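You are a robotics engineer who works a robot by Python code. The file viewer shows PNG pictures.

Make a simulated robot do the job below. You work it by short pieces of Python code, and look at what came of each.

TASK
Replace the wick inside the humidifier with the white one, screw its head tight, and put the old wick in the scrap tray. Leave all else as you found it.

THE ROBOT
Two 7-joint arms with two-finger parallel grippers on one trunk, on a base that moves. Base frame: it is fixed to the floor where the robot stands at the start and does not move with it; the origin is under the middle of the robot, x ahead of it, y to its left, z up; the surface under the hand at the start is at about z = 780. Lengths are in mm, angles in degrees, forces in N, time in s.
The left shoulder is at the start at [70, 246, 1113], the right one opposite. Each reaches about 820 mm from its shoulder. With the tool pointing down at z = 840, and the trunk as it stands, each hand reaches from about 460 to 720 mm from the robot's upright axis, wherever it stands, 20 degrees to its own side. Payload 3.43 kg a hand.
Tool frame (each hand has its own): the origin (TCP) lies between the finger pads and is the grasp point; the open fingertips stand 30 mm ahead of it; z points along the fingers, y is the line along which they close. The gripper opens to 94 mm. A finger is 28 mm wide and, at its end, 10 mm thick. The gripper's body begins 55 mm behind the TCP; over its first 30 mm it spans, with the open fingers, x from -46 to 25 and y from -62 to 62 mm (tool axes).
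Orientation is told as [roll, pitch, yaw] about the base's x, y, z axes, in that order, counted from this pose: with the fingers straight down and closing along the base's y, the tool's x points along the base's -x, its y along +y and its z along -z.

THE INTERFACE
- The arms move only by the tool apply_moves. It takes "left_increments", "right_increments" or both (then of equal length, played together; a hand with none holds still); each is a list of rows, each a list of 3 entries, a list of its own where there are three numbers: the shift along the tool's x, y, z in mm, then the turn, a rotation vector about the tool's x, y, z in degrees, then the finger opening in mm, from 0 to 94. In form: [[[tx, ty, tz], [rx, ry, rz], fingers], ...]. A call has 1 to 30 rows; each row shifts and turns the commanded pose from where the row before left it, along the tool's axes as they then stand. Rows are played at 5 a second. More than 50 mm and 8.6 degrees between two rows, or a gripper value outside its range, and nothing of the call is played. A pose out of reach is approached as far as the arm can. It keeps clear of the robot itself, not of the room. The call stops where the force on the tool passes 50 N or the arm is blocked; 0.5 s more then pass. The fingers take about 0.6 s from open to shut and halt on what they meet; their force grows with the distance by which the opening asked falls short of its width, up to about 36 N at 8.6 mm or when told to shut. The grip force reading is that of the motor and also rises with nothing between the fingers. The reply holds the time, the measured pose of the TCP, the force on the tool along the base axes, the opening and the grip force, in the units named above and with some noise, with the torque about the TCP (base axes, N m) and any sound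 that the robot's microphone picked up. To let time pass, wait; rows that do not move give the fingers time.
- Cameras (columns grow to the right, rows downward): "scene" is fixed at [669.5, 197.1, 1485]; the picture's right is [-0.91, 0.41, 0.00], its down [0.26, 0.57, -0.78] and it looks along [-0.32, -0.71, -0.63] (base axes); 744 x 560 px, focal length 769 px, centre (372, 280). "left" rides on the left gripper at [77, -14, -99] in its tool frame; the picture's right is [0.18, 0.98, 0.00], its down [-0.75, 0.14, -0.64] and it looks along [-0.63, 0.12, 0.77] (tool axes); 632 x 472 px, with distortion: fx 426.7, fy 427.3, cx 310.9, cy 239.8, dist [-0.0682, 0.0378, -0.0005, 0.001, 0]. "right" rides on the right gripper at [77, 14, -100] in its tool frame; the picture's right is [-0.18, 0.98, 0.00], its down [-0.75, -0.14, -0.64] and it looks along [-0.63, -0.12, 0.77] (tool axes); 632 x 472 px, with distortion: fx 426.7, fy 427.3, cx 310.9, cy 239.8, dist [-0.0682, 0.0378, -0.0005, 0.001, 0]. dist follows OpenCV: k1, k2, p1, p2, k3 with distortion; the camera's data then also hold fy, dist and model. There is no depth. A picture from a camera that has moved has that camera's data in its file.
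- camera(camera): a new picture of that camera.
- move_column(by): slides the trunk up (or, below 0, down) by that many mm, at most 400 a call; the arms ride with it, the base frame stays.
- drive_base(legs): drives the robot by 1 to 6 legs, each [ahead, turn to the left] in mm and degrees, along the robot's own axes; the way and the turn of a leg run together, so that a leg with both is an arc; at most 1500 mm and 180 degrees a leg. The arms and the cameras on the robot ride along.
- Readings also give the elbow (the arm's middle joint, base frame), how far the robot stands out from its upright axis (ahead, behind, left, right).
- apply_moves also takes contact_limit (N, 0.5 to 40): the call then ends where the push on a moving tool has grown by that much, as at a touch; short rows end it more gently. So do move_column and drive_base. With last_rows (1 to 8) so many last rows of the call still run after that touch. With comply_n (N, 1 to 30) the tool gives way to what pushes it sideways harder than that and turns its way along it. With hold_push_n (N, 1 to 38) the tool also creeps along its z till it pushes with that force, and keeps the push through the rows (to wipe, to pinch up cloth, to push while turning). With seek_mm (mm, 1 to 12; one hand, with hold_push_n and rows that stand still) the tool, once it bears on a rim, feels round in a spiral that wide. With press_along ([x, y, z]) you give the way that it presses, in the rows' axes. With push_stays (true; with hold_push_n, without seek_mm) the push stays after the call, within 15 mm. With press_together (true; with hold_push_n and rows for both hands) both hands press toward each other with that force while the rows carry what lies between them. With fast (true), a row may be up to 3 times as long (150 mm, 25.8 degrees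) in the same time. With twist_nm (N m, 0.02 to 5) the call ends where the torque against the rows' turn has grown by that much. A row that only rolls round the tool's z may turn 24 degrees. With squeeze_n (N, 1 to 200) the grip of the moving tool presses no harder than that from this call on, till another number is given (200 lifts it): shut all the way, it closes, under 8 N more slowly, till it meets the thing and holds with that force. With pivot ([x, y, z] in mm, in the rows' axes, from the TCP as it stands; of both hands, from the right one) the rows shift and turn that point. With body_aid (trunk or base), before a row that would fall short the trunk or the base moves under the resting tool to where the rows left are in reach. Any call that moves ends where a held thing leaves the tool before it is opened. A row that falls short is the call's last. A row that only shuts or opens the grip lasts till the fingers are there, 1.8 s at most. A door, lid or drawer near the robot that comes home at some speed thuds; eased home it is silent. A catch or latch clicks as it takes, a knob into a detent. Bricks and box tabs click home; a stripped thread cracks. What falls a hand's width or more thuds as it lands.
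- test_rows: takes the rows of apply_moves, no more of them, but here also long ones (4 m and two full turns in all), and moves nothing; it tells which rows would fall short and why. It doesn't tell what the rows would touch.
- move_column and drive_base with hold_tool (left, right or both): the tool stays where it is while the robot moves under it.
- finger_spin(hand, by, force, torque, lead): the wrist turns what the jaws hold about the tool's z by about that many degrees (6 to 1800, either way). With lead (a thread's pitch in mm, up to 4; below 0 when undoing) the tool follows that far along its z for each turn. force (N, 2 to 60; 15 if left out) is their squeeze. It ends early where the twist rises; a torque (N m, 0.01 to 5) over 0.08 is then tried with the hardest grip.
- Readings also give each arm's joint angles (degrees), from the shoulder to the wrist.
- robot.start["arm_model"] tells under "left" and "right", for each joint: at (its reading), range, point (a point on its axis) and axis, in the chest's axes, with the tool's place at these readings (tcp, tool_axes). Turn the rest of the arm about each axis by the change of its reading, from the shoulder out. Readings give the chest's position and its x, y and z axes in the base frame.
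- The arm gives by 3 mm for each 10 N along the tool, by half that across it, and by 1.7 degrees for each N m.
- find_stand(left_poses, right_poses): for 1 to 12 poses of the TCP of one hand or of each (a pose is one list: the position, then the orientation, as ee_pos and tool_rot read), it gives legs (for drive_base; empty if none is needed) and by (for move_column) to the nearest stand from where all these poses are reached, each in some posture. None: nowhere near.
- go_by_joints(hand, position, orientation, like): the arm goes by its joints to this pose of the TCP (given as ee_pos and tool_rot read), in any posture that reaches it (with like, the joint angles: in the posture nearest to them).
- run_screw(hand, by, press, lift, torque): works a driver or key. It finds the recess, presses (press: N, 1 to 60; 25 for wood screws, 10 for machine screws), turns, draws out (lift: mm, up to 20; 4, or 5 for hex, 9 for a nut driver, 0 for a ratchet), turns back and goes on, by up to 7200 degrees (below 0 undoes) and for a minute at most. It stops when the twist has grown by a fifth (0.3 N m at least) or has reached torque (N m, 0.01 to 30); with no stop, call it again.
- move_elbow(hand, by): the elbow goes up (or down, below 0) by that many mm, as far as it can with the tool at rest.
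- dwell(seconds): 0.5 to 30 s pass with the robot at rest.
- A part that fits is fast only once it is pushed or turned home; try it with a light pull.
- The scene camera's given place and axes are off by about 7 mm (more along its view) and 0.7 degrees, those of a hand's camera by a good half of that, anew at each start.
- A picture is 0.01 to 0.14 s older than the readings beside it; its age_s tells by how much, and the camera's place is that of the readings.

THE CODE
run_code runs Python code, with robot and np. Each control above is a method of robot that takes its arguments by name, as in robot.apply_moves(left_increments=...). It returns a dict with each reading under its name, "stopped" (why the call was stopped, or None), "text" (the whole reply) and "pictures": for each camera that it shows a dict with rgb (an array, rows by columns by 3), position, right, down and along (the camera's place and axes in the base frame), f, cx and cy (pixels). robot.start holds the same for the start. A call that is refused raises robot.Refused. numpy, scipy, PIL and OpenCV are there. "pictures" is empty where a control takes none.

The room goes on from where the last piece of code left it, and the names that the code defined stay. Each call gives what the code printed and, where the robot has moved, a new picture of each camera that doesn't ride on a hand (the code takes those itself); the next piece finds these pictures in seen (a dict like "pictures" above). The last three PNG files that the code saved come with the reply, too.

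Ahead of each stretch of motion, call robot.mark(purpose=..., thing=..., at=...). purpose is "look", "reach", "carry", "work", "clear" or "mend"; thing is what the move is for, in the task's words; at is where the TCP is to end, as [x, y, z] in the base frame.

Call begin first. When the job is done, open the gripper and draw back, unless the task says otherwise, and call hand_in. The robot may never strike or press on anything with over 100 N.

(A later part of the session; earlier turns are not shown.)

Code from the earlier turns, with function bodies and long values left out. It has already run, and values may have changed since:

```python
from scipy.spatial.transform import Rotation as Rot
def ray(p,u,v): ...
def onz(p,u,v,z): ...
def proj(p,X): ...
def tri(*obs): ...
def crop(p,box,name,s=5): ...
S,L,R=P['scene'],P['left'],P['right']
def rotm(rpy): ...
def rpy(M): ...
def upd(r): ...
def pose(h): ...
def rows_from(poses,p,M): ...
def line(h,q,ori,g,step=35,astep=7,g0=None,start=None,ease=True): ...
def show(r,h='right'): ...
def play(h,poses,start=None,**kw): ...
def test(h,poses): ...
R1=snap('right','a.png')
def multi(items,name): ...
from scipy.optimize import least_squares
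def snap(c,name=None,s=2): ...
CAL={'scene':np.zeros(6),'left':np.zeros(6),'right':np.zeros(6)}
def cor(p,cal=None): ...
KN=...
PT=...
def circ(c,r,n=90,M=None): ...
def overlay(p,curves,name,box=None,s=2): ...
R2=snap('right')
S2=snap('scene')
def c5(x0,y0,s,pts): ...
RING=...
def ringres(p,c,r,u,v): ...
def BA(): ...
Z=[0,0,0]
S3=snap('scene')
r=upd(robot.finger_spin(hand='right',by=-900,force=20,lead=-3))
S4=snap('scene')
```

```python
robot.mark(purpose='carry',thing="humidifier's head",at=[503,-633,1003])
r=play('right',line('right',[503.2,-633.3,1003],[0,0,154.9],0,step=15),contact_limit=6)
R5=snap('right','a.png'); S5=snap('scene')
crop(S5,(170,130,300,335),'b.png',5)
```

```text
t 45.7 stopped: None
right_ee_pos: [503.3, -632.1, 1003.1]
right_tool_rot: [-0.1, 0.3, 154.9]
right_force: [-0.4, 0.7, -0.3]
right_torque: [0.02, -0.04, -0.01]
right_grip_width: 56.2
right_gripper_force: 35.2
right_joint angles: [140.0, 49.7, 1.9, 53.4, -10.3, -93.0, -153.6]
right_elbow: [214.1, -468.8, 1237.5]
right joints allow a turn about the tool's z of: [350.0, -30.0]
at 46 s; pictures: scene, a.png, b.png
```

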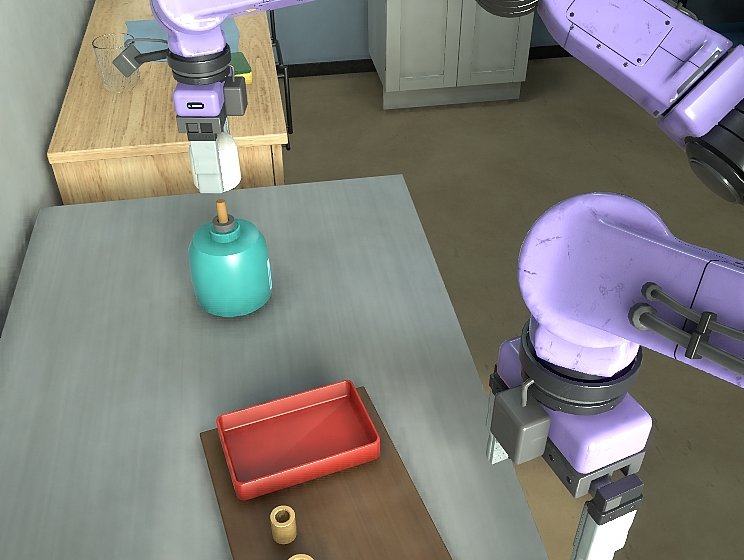

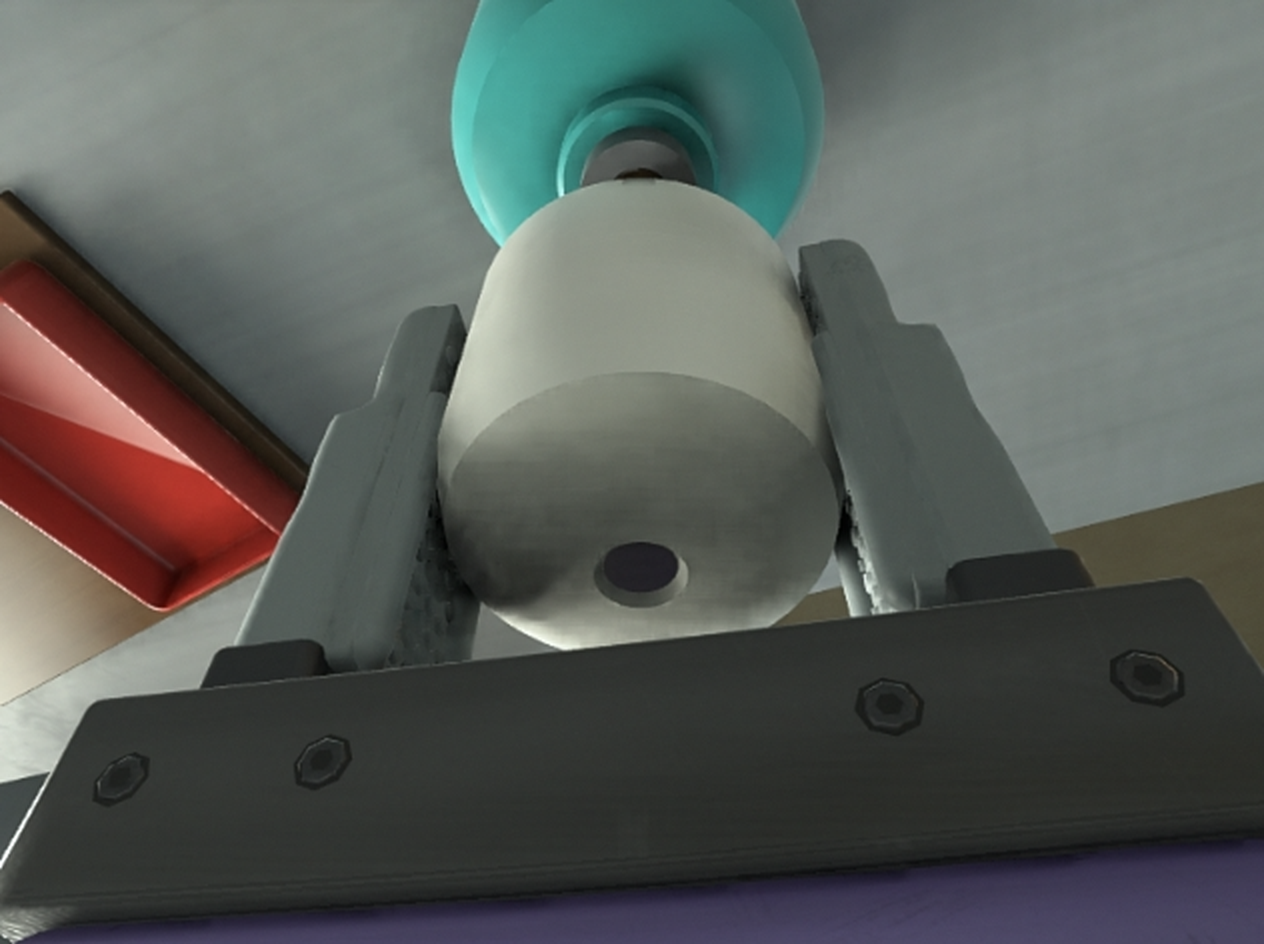

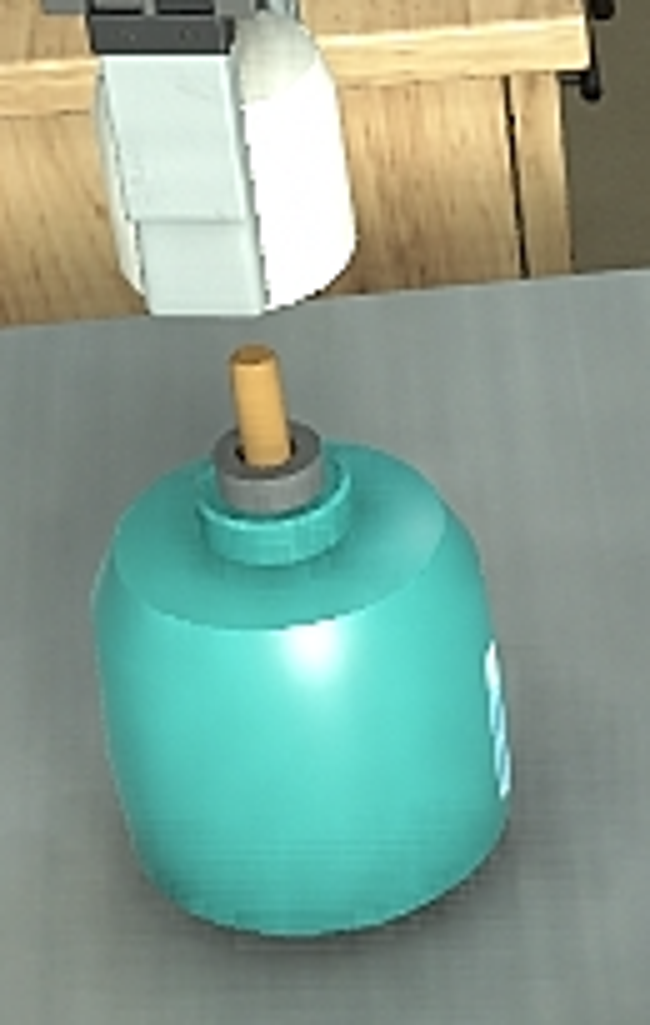

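```python
from math import comb
def bez(h,ctrl,ori,g,step=35,astep=8,g0=None,start=None,rspan=(0,1),gspan=(0,1),n=None):
    p,M=pose(h) if start is None else start
    C=np.array([p]+[np.array(c,float) for c in ctrl]);m=len(C)-1
    T=np.linspace(0,1,400)
    B=sum(comb(m,i)*(T**i*(1-T)**(m-i))[:,None]*C[i] for i in range(m+1))
    s=np.concatenate([[0],np.cumsum(np.linalg.norm(np.diff(B,axis=0),axis=1))])
    N=ori if np.shape(ori)==(3,3) else rotm(ori)
    rv=Rot.from_matrix(M.T@N).as_rotvec()
    n=n or int(max(2,np.ceil(1.3*s[-1]/step),np.ceil(1.3*np.degrees(np.linalg.norm(rv))/astep/(rspan[1]-rspan[0]))))
    e=lambda t:0.4*t+0.6*t*t*(3-2*t)
    out=[]
    for i in range(1,n+1):
        t=i/n
        q=np.array([np.interp(e(t)*s[-1],s,B[:,k]) for k in range(3)])
        tr=e(np.clip((t-rspan[0])/(rspan[1]-rspan[0]),0,1));tg=np.clip((t-gspan[0])/(gspan[1]-gspan[0]),0,1)
        out.append((q,M@Rot.from_rotvec(rv*tr).as_matrix(),g if g0 is None else g0+(g-g0)*tg))
    return out
ps=bez('right',[[430,-500,1003],[430,-500,980],[430,-500,828]],[0,0,45],0)
print(len(ps));test('right',ps)
robot.mark(purpose='carry',thing="humidifier's head",at=[430,-500,816])
r=play('right',ps)
r=play('right',line('right',[430,-500,810],[0,0,45],0,step=2,ease=False),contact_limit=3)
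R6=snap('right','a.png'); S6=snap('scene')
crop(S6,(170,180,380,380),'b.png',5)
```

```text
18
every row is in reach
t 49.8 stopped: None
right_ee_pos: [428.9, -502.1, 825.9]
right_tool_rot: [0.1, 0.0, 45.0]
right_force: [0.1, -0.2, -0.8]
right_torque: [0.0, 0.02, 0.03]
right_grip_width: 56.2
right_gripper_force: 35.0
right_joint angles: [139.4, 29.1, -23.2, 99.4, 0.8, -37.9, -64.1]
right_elbow: [250.5, -397.0, 1285.8]
right joints allow a turn about the tool's z of: [270.0, -160.0]
t 52.1 stopped: stopped in row 9 (right hand): the force on the tool changed by as much as was asked; the commanded pose now lies on the row's line, as far along as the tool got
right_ee_pos: [430.3, -496.8, 815.1]
right_tool_rot: [0.0, 0.1, 45.0]
right_force: [-1.1, 0.4, 0.3]
right_torque: [-0.05, 0.02, 0.02]
right_grip_width: 56.2
right_gripper_force: 35.1
right_joint angles: [137.4, 29.4, -22.2, 98.9, 0.5, -36.4, -64.1]
right_elbow: [257.0, -397.7, 1274.0]
right joints allow a turn about the tool's z of: [270.0, -160.0]
stopped in row 9 (right hand): the force on the tool changed by as much as was asked; the commanded pose now lies on the row's line, as far along as the tool got
at 52 s; pictures: scene, a.png, b.png
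```

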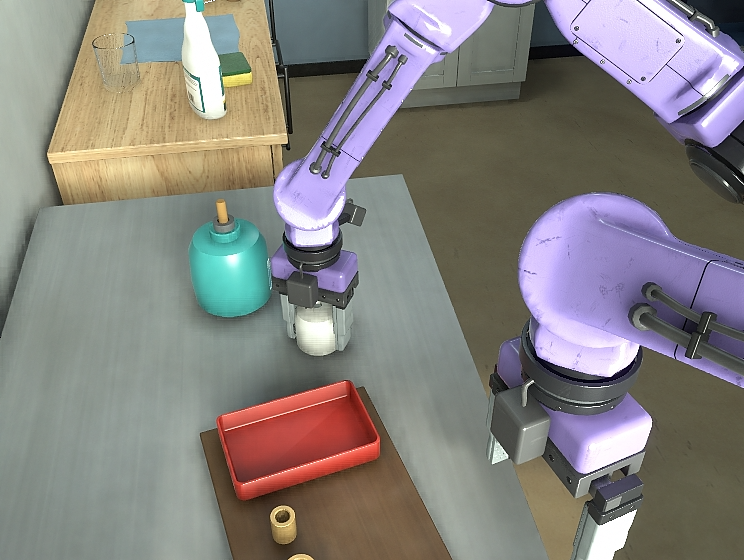

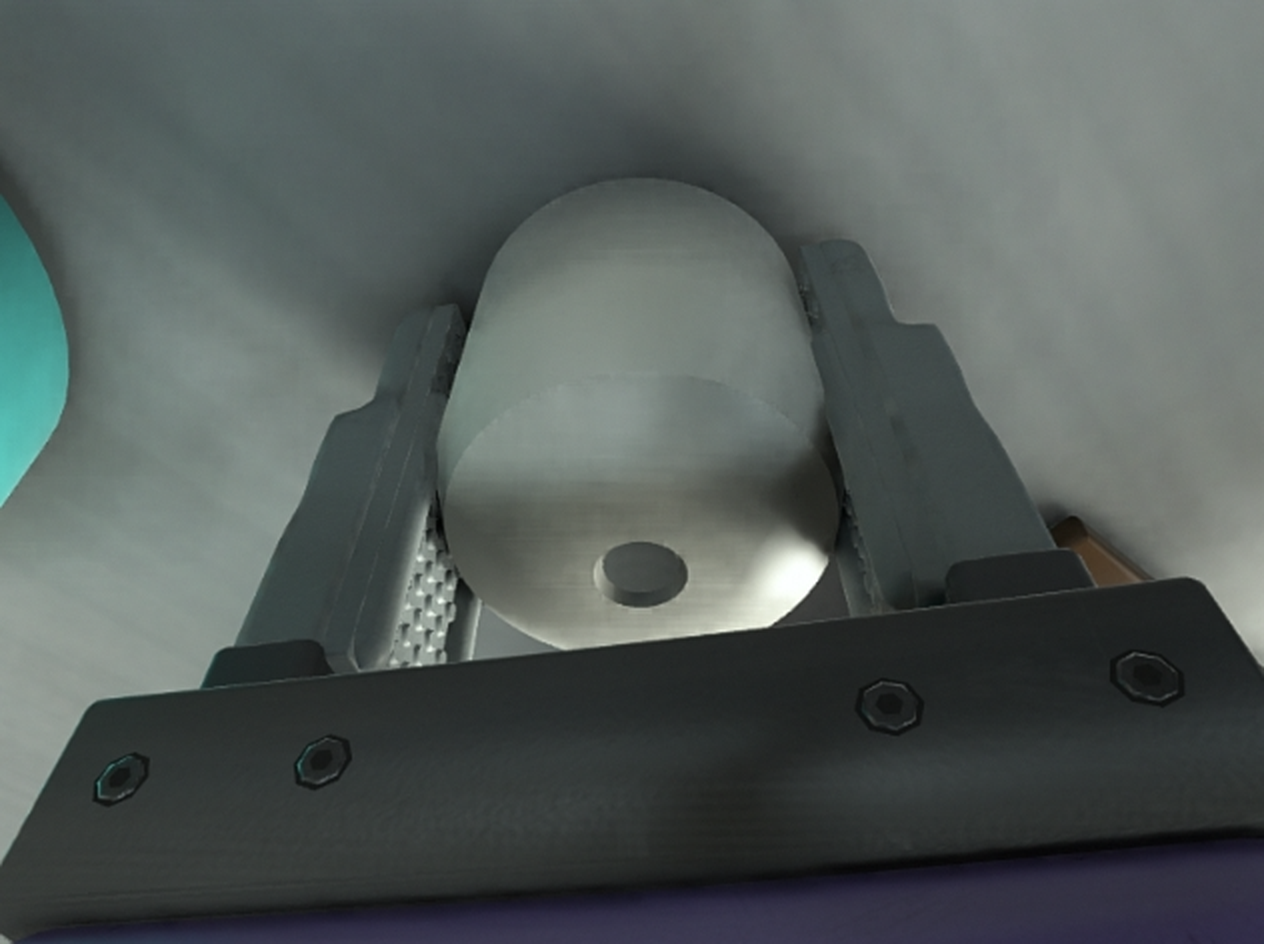

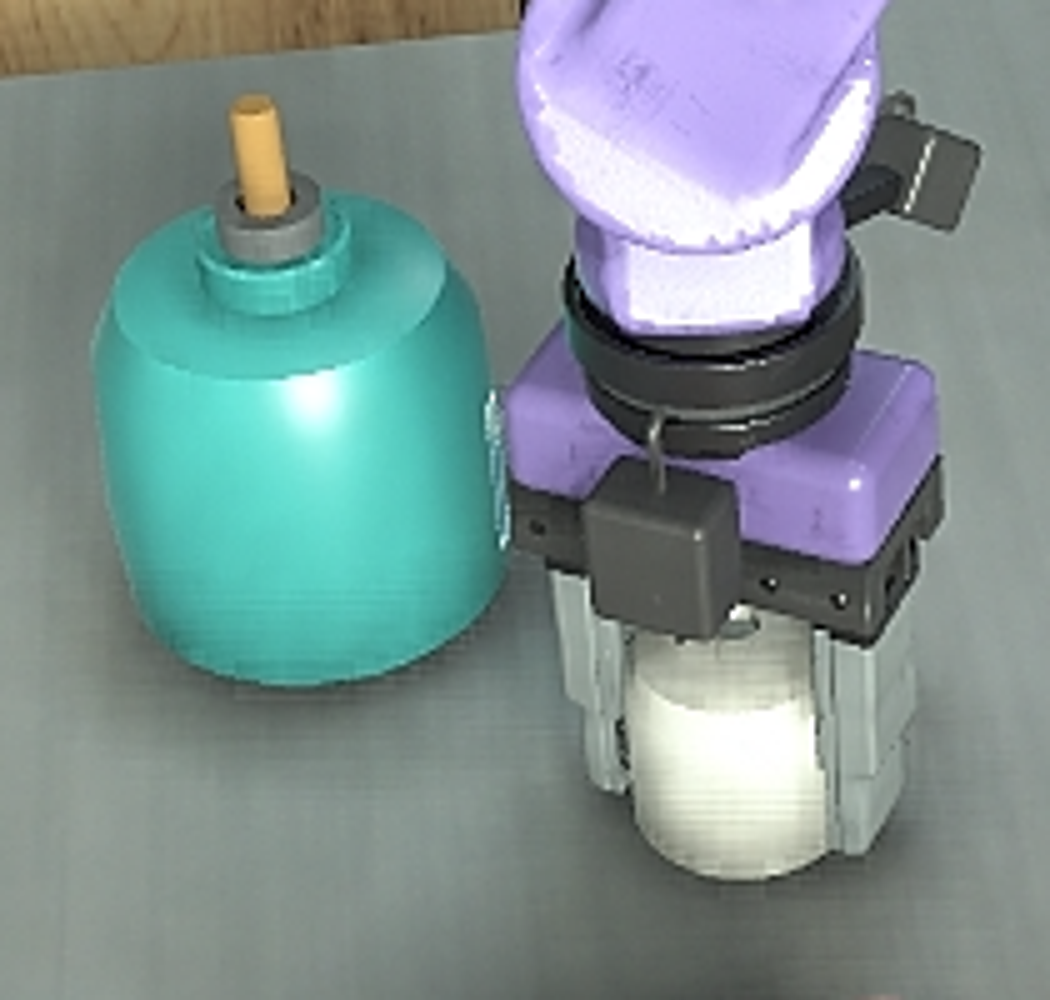

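```python
HEADPOSE=pose('right')
Sc=cor(S6);Lc=cor(L);Rc=cor(R)
AX=np.array([503.3,-633.0])
def onaxis(p,u,v,ax):
    o,d=ray(p,u,v);t=((ax-o[:2])@d[:2])/(d[:2]@d[:2]);return o+t*d
print('old top',onaxis(Sc,170+253/5,180+105/5,AX),'tube top',onaxis(Sc,170+267/5,180+200/5,AX),'neck top',onaxis(Sc,170+273/5,180+238/5,AX))
print('h2',tri((Rc,520+696/8,120+438/8),(Sc,301,568)))
for z in (806,812):
    a=onz(Lc,195.3,198.3,z);b=onaxis(Lc,171.7,267,a[:2]);print('holder3',a,'wick top',b,'dia',(b-Lc['position'])@Lc['along']/427*97/6)
print('holder3 base',onz(Lc,130+432/6,140+250/6,785))
for n,(u,v),(u2,v2) in [('near right',(349.5,380.5),(421,84)),('near left',(379,439),(526,73)),('far right',(217,416),(416,215))]:
    print(n,tri((Sc,u,v),(Rc,u2,v2)))
print('far left',onz(Sc,238,485,813))
L1=snap('left','a.png')
```

```text
old top [ 503.7 -633.1  933.8] tube top [ 503.7 -633.1  904.5] neck top [ 503.7 -633.1  892.4]
h2 (array([ 569.1, -183.6,  815.9]), [0.1, 0.1])
holder3 [ 578.4 -125.3  806. ] wick top [ 578.6 -124.4  894.9] dia 11.88370995122316
holder3 [ 574.  -124.1  812. ] wick top [ 574.2 -123.3  899.2] dia 11.658419371355114
holder3 base [ 573.7 -123.5  785. ]
near right (array([ 434.5, -384.3,  814.3]), [0.0, 0.0])
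near left (array([ 439.7, -288.9,  817.6]), [0.8, 0.8])
far right (array([ 589.6, -393.8,  815.3]), [1.2, 1.2])
far left [ 595.5 -298.7  813. ]
at 52 s; pictures: a.png
```

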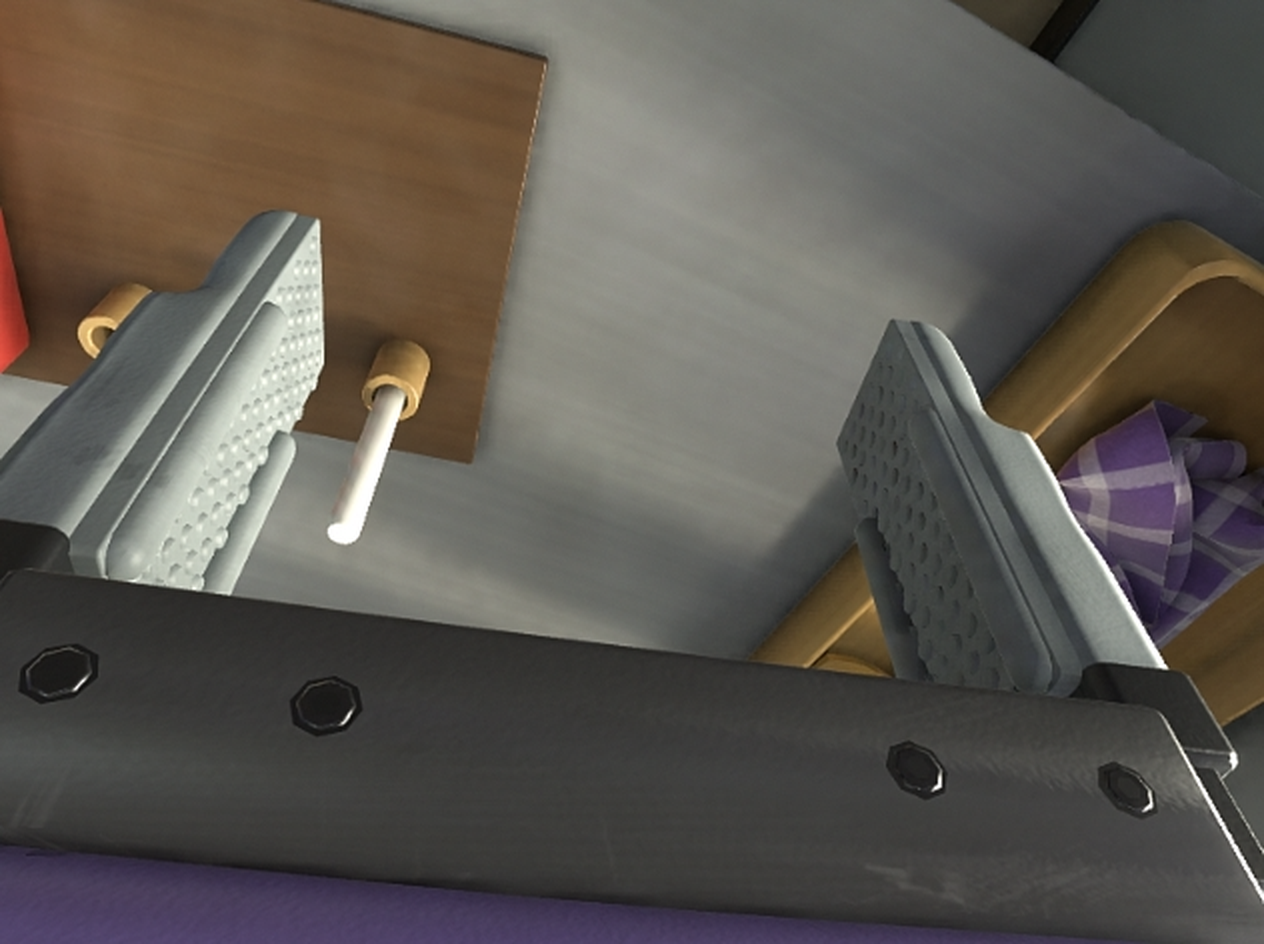

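```python
CMD=(np.array([430.7,-497.5,814.8]),rotm([0,0,45]))
def go(ps,**kw):
    global CMD
    r=play('right',ps,start=CMD,**kw)
    CMD=(ps[-1][0],ps[-1][1]) if r['stopped'] is None else pose('right')
    print('meas-cmd',pose('right')[0]-CMD[0])
    return r
def tst(ps): print(robot.test_rows(right_increments=rows_from(ps,*CMD))['text'])
MG=rotm([0,-50,5]);zt=MG[:,2]
G=np.array([503.6,-633,928.5]);TG=G-15*zt;PRE=TG-45*zt
up=CMD[0]+[0,0,60]
ps=[(CMD[0]+[0,0,dz],CMD[1],78) for dz in (10,32,60)]
ps+=bez('right',[up+[0,0,70],[445,-580,975],PRE],MG,40,g0=78,start=(up,CMD[1]),gspan=(.2,.9))
MP=rotm([0,22,-3.5])
tst(ps+[(TG,MG,40),(TG+[0,0,110],MG,0),(np.array([540,-400,980.]),rotm([0,0,0]),0),(np.array([560,-344,840.]),MP,0)])
robot.mark(purpose='clear',thing="humidifier's head",at=up.tolist())
go([(CMD[0],CMD[1],78)])
robot.mark(purpose='reach',thing='old wick',at=TG.tolist())
go(ps)
R7=snap('right'); S7=snap('scene')
cs=[circ([503.6,-633,z],r) for z,r in [(933.8,6),(904.5,13.5),(892.4,19.5),(878.7,42.7)]]
overlay(R7,cs,'a.png',None,2)
```

```text
every row is in reach
t 52.6 stopped: None
right_ee_pos: [430.5, -497.0, 814.9]
right_tool_rot: [0.1, 0.1, 45.0]
right_force: [-0.6, -0.4, -0.1]
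right_mean force: [0.2, -0.05, 0.09]
right_torque: [-0.01, -0.02, -0.02]
right_grip_width: 78.3
right_gripper_force: 0.0
right_joint angles: [137.3, 29.5, -22.2, 98.8, 0.5, -36.4, -64.1]
right_elbow: [257.0, -397.7, 1274.0]
right joints allow a turn about the tool's z of: [270.0, -160.0]
meas-cmd [-0.2  0.5  0.1]
t 56.1 stopped: None
right_ee_pos: [458.2, -637.2, 966.9]
right_tool_rot: [-0.1, -49.8, 5.0]
right_force: [0.9, 0.1, 0.2]
right_torque: [0.01, 0.03, -0.04]
right_grip_width: 39.9
right_gripper_force: 0.1
right_joint angles: [169.5, 44.6, -48.3, 93.4, 62.0, -40.2, -99.1]
right_elbow: [127.5, -461.9, 1295.8]
right joints allow a turn about the tool's z of: [270.0, -70.0]
meas-cmd [ 0.4 -0.2 -0.2]
at 56 s; pictures: scene, a.png
```

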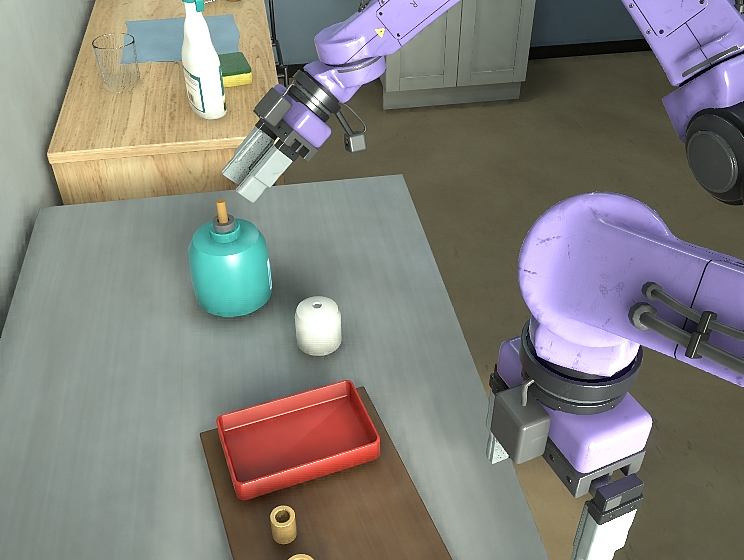

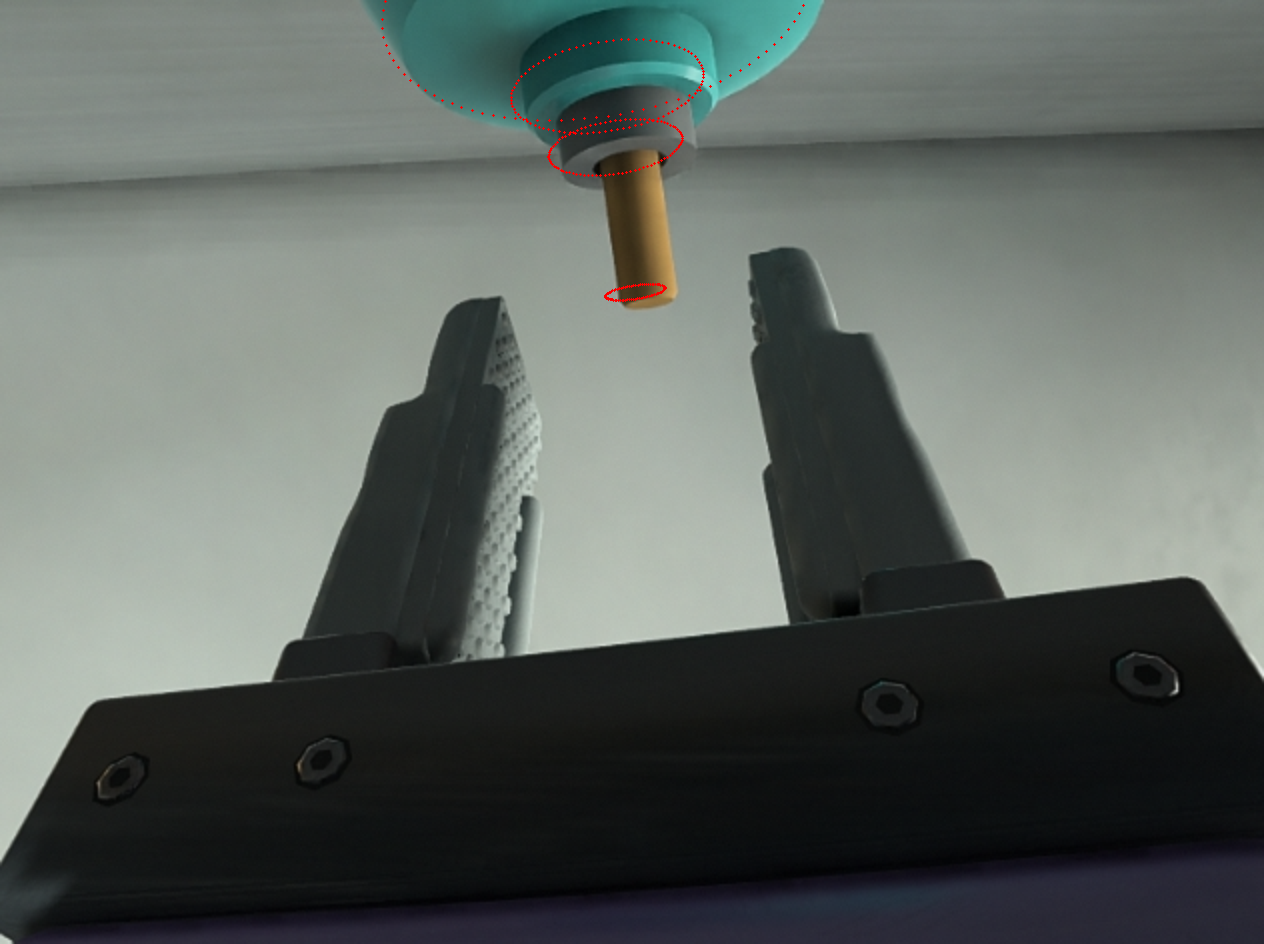

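```python
G=np.array([504,-631,930.5]);TG=G-15*zt
robot.mark(purpose='reach',thing='old wick',at=TG.tolist())
go(bez('right',[TG],MG,40,start=CMD,step=15),contact_limit=5)
R8=snap('right','a.png'); S8=snap('scene')
crop(S8,(180,140,300,260),'b.png',8)
```

```text
t 58.3 stopped: None
right_ee_pos: [492.7, -633.3, 940.9]
right_tool_rot: [-0.1, -49.7, 5.1]
right_force: [0.7, -0.1, -0.4]
right_torque: [0.0, -0.03, 0.01]
right_grip_width: 39.9
right_gripper_force: 0.0
right_joint angles: [157.5, 45.4, -40.7, 88.8, 70.4, -39.9, -103.1]
right_elbow: [164.2, -466.3, 1282.3]
right joints allow a turn about the tool's z of: [270.0, -80.0]
meas-cmd [ 0.1 -1.3  0.8]
at 58 s; pictures: scene, a.png, b.png
```

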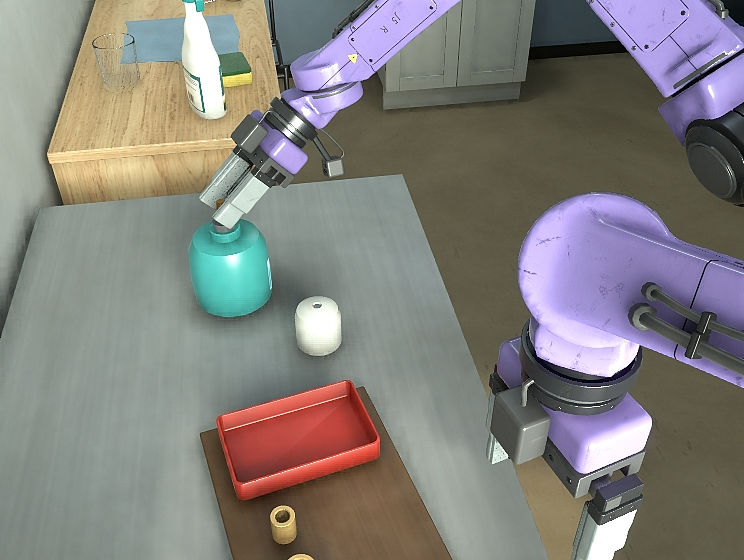

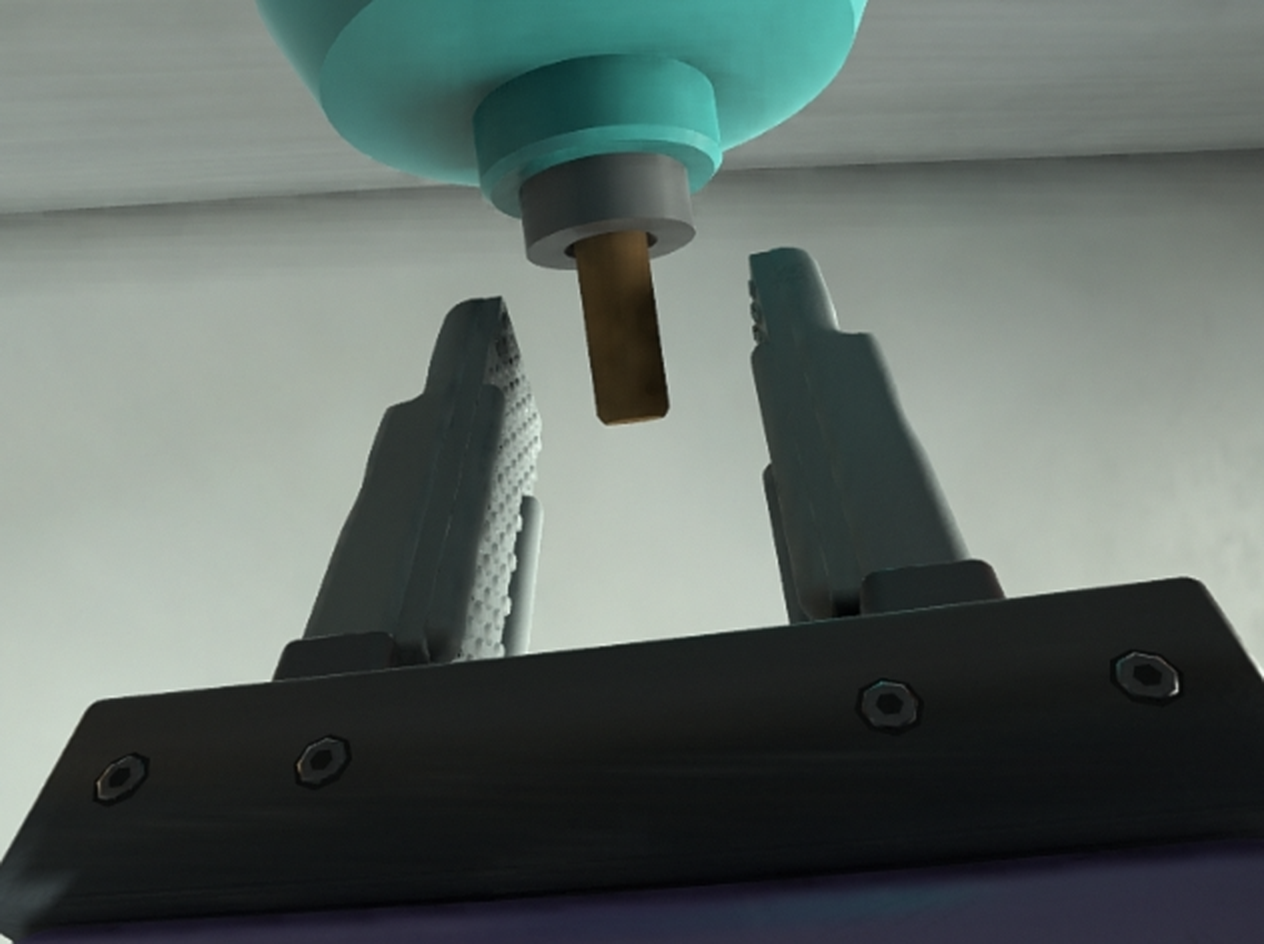

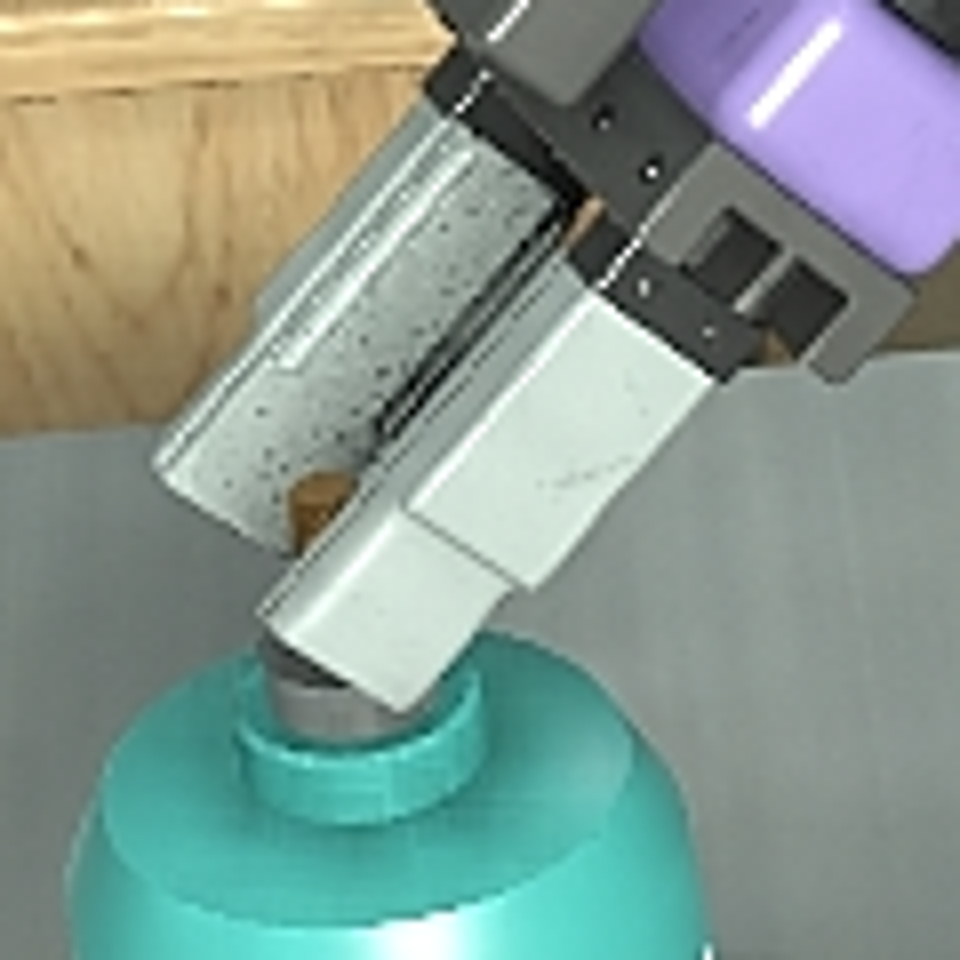

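```python
q=CMD[0]+[0,-1,0]
go([(q,MG,0)],squeeze_n=14)
robot.mark(purpose='carry',thing='old wick',at=[555,-344,835])
go(bez('right',[q+[0,0,108]],MG,0,start=CMD,step=20),contact_limit=8)
R9=snap('right','a.png'); S9=snap('scene')
crop(S9,(170,90,300,260),'b.png',6)
```

```text
t 59.7 stopped: None
right_ee_pos: [491.9, -634.0, 940.3]
right_tool_rot: [-0.1, -49.7, 5.0]
right_force: [0.7, 0.9, -0.2]
right_torque: [0.04, -0.03, 0.05]
right_grip_width: 12.3
right_gripper_force: 0.5
right_joint angles: [157.3, 45.6, -40.6, 88.3, 70.2, -40.1, -102.8]
right_elbow: [166.1, -467.6, 1276.2]
right joints allow a turn about the tool's z of: [270.0, -80.0]
meas-cmd [-0.7 -1.   0.2]
t 64.6 stopped: None
right_ee_pos: [494.1, -633.5, 1048.4]
right_tool_rot: [0.0, -49.7, 5.0]
right_force: [1.2, 0.0, -0.7]
right_torque: [-0.01, 0.0, 0.04]
right_grip_width: 10.8
right_gripper_force: 16.6
right_joint angles: [159.3, 29.7, -48.5, 87.9, 75.3, -54.0, -86.5]
right_elbow: [177.0, -407.7, 1332.8]
right joints allow a turn about the tool's z of: [260.0, -90.0]
meas-cmd [ 1.5 -0.5  0.3]
at 65 s; pictures: scene, a.png, b.png
```

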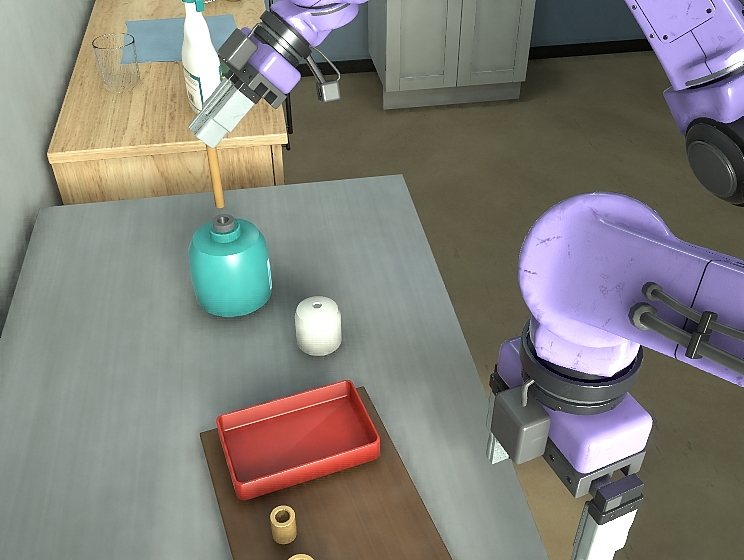

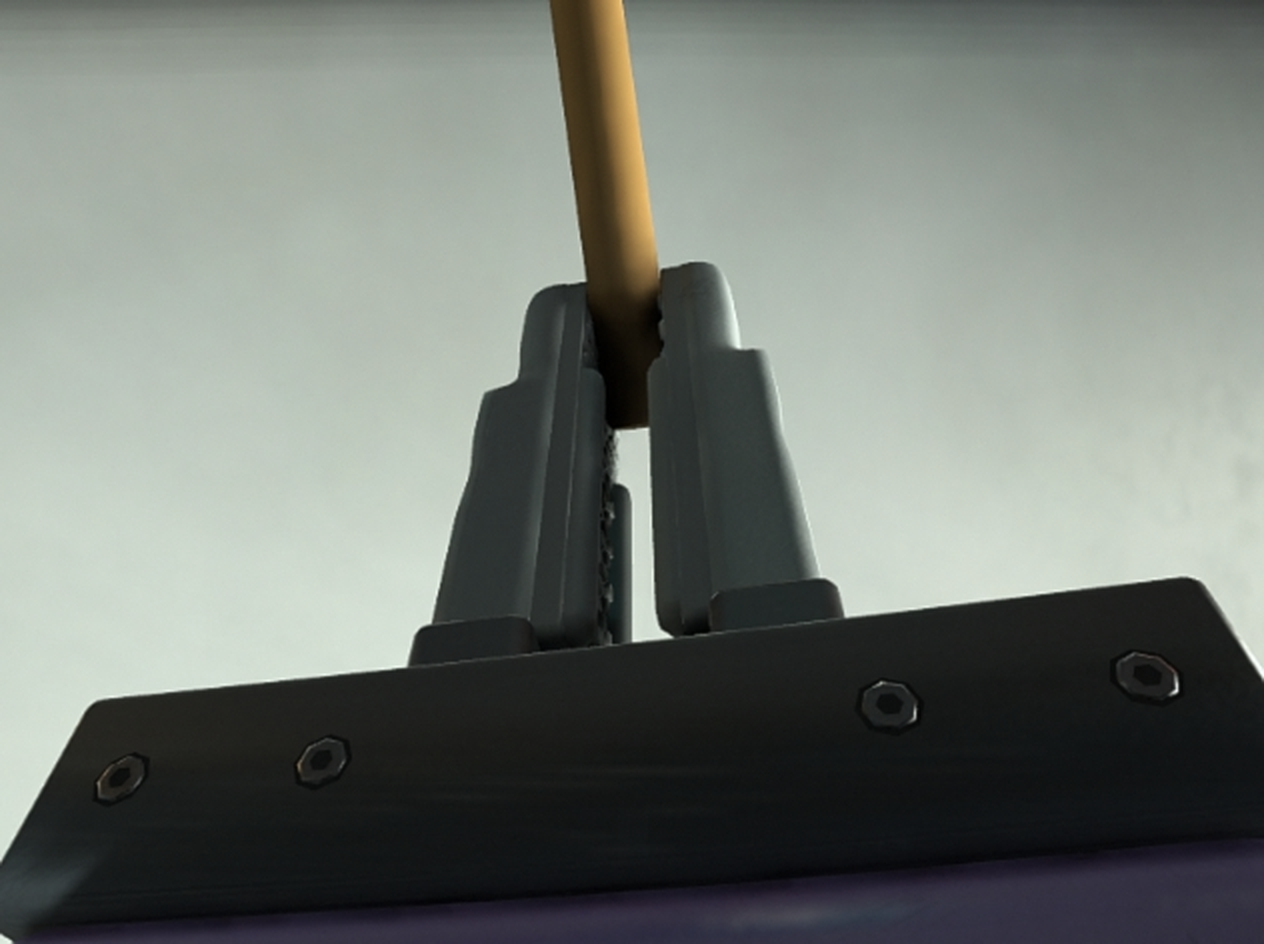

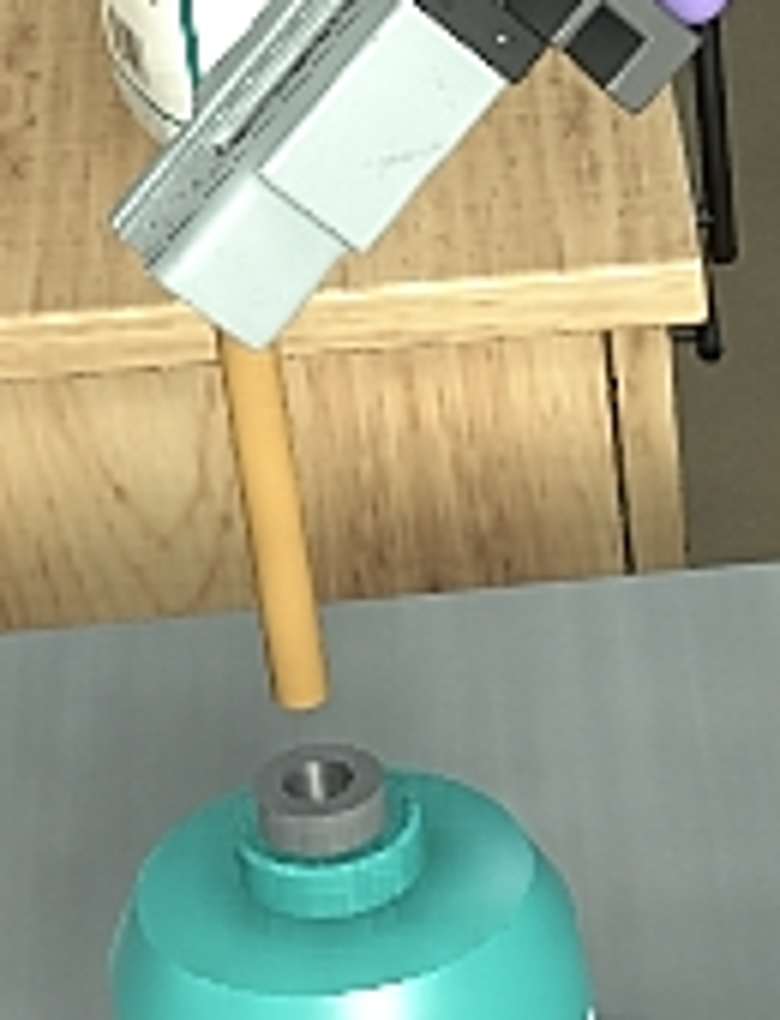

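```python
bot=onaxis(cor(S9),170+300/6,90+697/6,np.array([505,-632.5]));print('bottom',bot)
p,M=pose('right');bt=M.T@(bot-p);print(bt)
MP=rotm([0,24,-3.5])
B=np.array([460,-338,797.]);TP=B-MP@bt;print('TCP',TP,'tips',TP+MP@[14,0,30],TP+MP@[-14,0,30])
ps=bez('right',[[520,-480,1050],TP+[0,0,170],TP+[0,0,10]],MP,0,start=CMD)
print(np.array([q+N@bt for q,N,g in ps]))
tst(ps+[(TP+[0,0,-4],MP,0)])
```

```text
bottom [ 505.5 -632.6  926.7]
[85.4 -0.1 87.4]
TCP [ 573.3 -344.8  842.2] tips [ 548.4 -343.3  820.4] [ 573.9 -344.9  809.1]
[[ 502.  -619.4  926.2]
 [ 498.5 -602.   925.8]
 [ 494.5 -580.3  925.2]
 [ 490.3 -555.3  924.3]
 [ 486.2 -527.6  923. ]
 [ 482.5 -498.1  920.7]
 [ 479.5 -467.9  916.9]
 [ 477.1 -438.2  910.8]
 [ 475.3 -410.3  901.7]
 [ 473.7 -386.2  889.3]
 [ 471.9 -367.1  874. ]
 [ 469.6 -353.7  857.4]
 [ 466.9 -345.4  841.2]
 [ 464.2 -340.8  826.9]
 [ 461.8 -338.7  815.3]
 [ 460.  -338.   807. ]]
every row is in reach
at 65 s; pictures: scene
```

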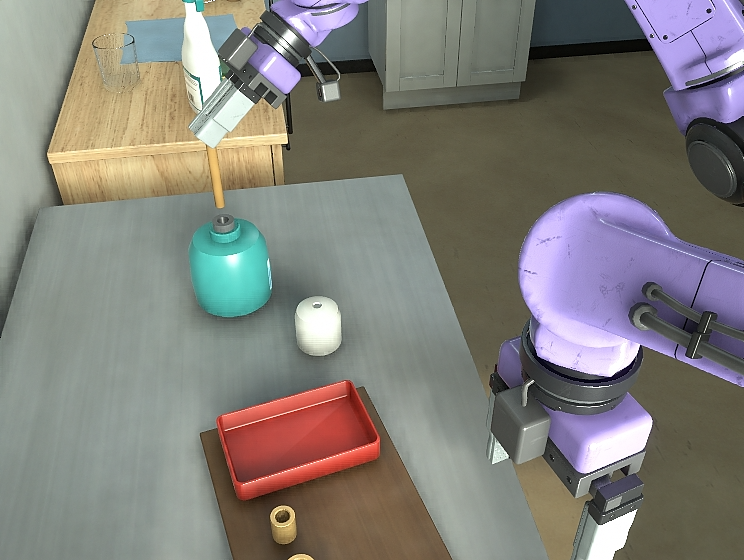

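```python
TP=TP+[-3,0,0]
robot.mark(purpose='carry',thing='old wick',at=TP.tolist())
go(bez('right',[[520,-480,1050],TP+[0,0,170],TP+[0,0,9]],MP,0,start=CMD))
go(line('right',TP+[0,0,-3],[0,24,-3.5],0,step=3,ease=False,start=CMD),contact_limit=2)
R10=snap('right','a.png'); S10=snap('scene');L10=snap('left','c.png')
crop(S10,(180,340,400,530),'b.png',5)
```

```text
t 68.3 stopped: None
right_ee_pos: [571.1, -345.6, 852.0]
right_tool_rot: [0.1, 24.0, -3.8]
right_force: [0.6, -0.1, -0.2]
right_torque: [-0.01, -0.01, -0.02]
right_grip_width: 10.8
right_gripper_force: 16.9
right_joint angles: [104.1, -2.6, -29.7, 48.4, 58.1, -102.9, 15.4]
right_elbow: [358.8, -248.7, 1156.6]
right joints allow a turn about the tool's z of: [160.0, -220.0]
meas-cmd [ 0.8 -0.8  0.8]
t 69.9 stopped: stopped in row 4 (right hand): the force on the tool changed by as much as was asked; the commanded pose now lies on the row's line, as far along as the tool got
right_ee_pos: [571.4, -346.4, 841.1]
right_tool_rot: [0.0, 24.1, -3.7]
right_force: [-0.3, -0.7, 0.3]
right_torque: [0.03, 0.05, 0.01]
right_grip_width: 10.8
right_gripper_force: 16.6
right_joint angles: [102.7, -2.1, -29.4, 47.1, 57.9, -102.4, 15.5]
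right_elbow: [355.3, -249.7, 1151.0]
right joints allow a turn about the tool's z of: [160.0, -220.0]
stopped in row 4 (right hand): the force on the tool changed by as much as was asked; the commanded pose now lies on the row's line, as far along as the tool got
meas-cmd [0. 0. 0.]
at 70 s; pictures: scene, a.png, c.png, b.png
```

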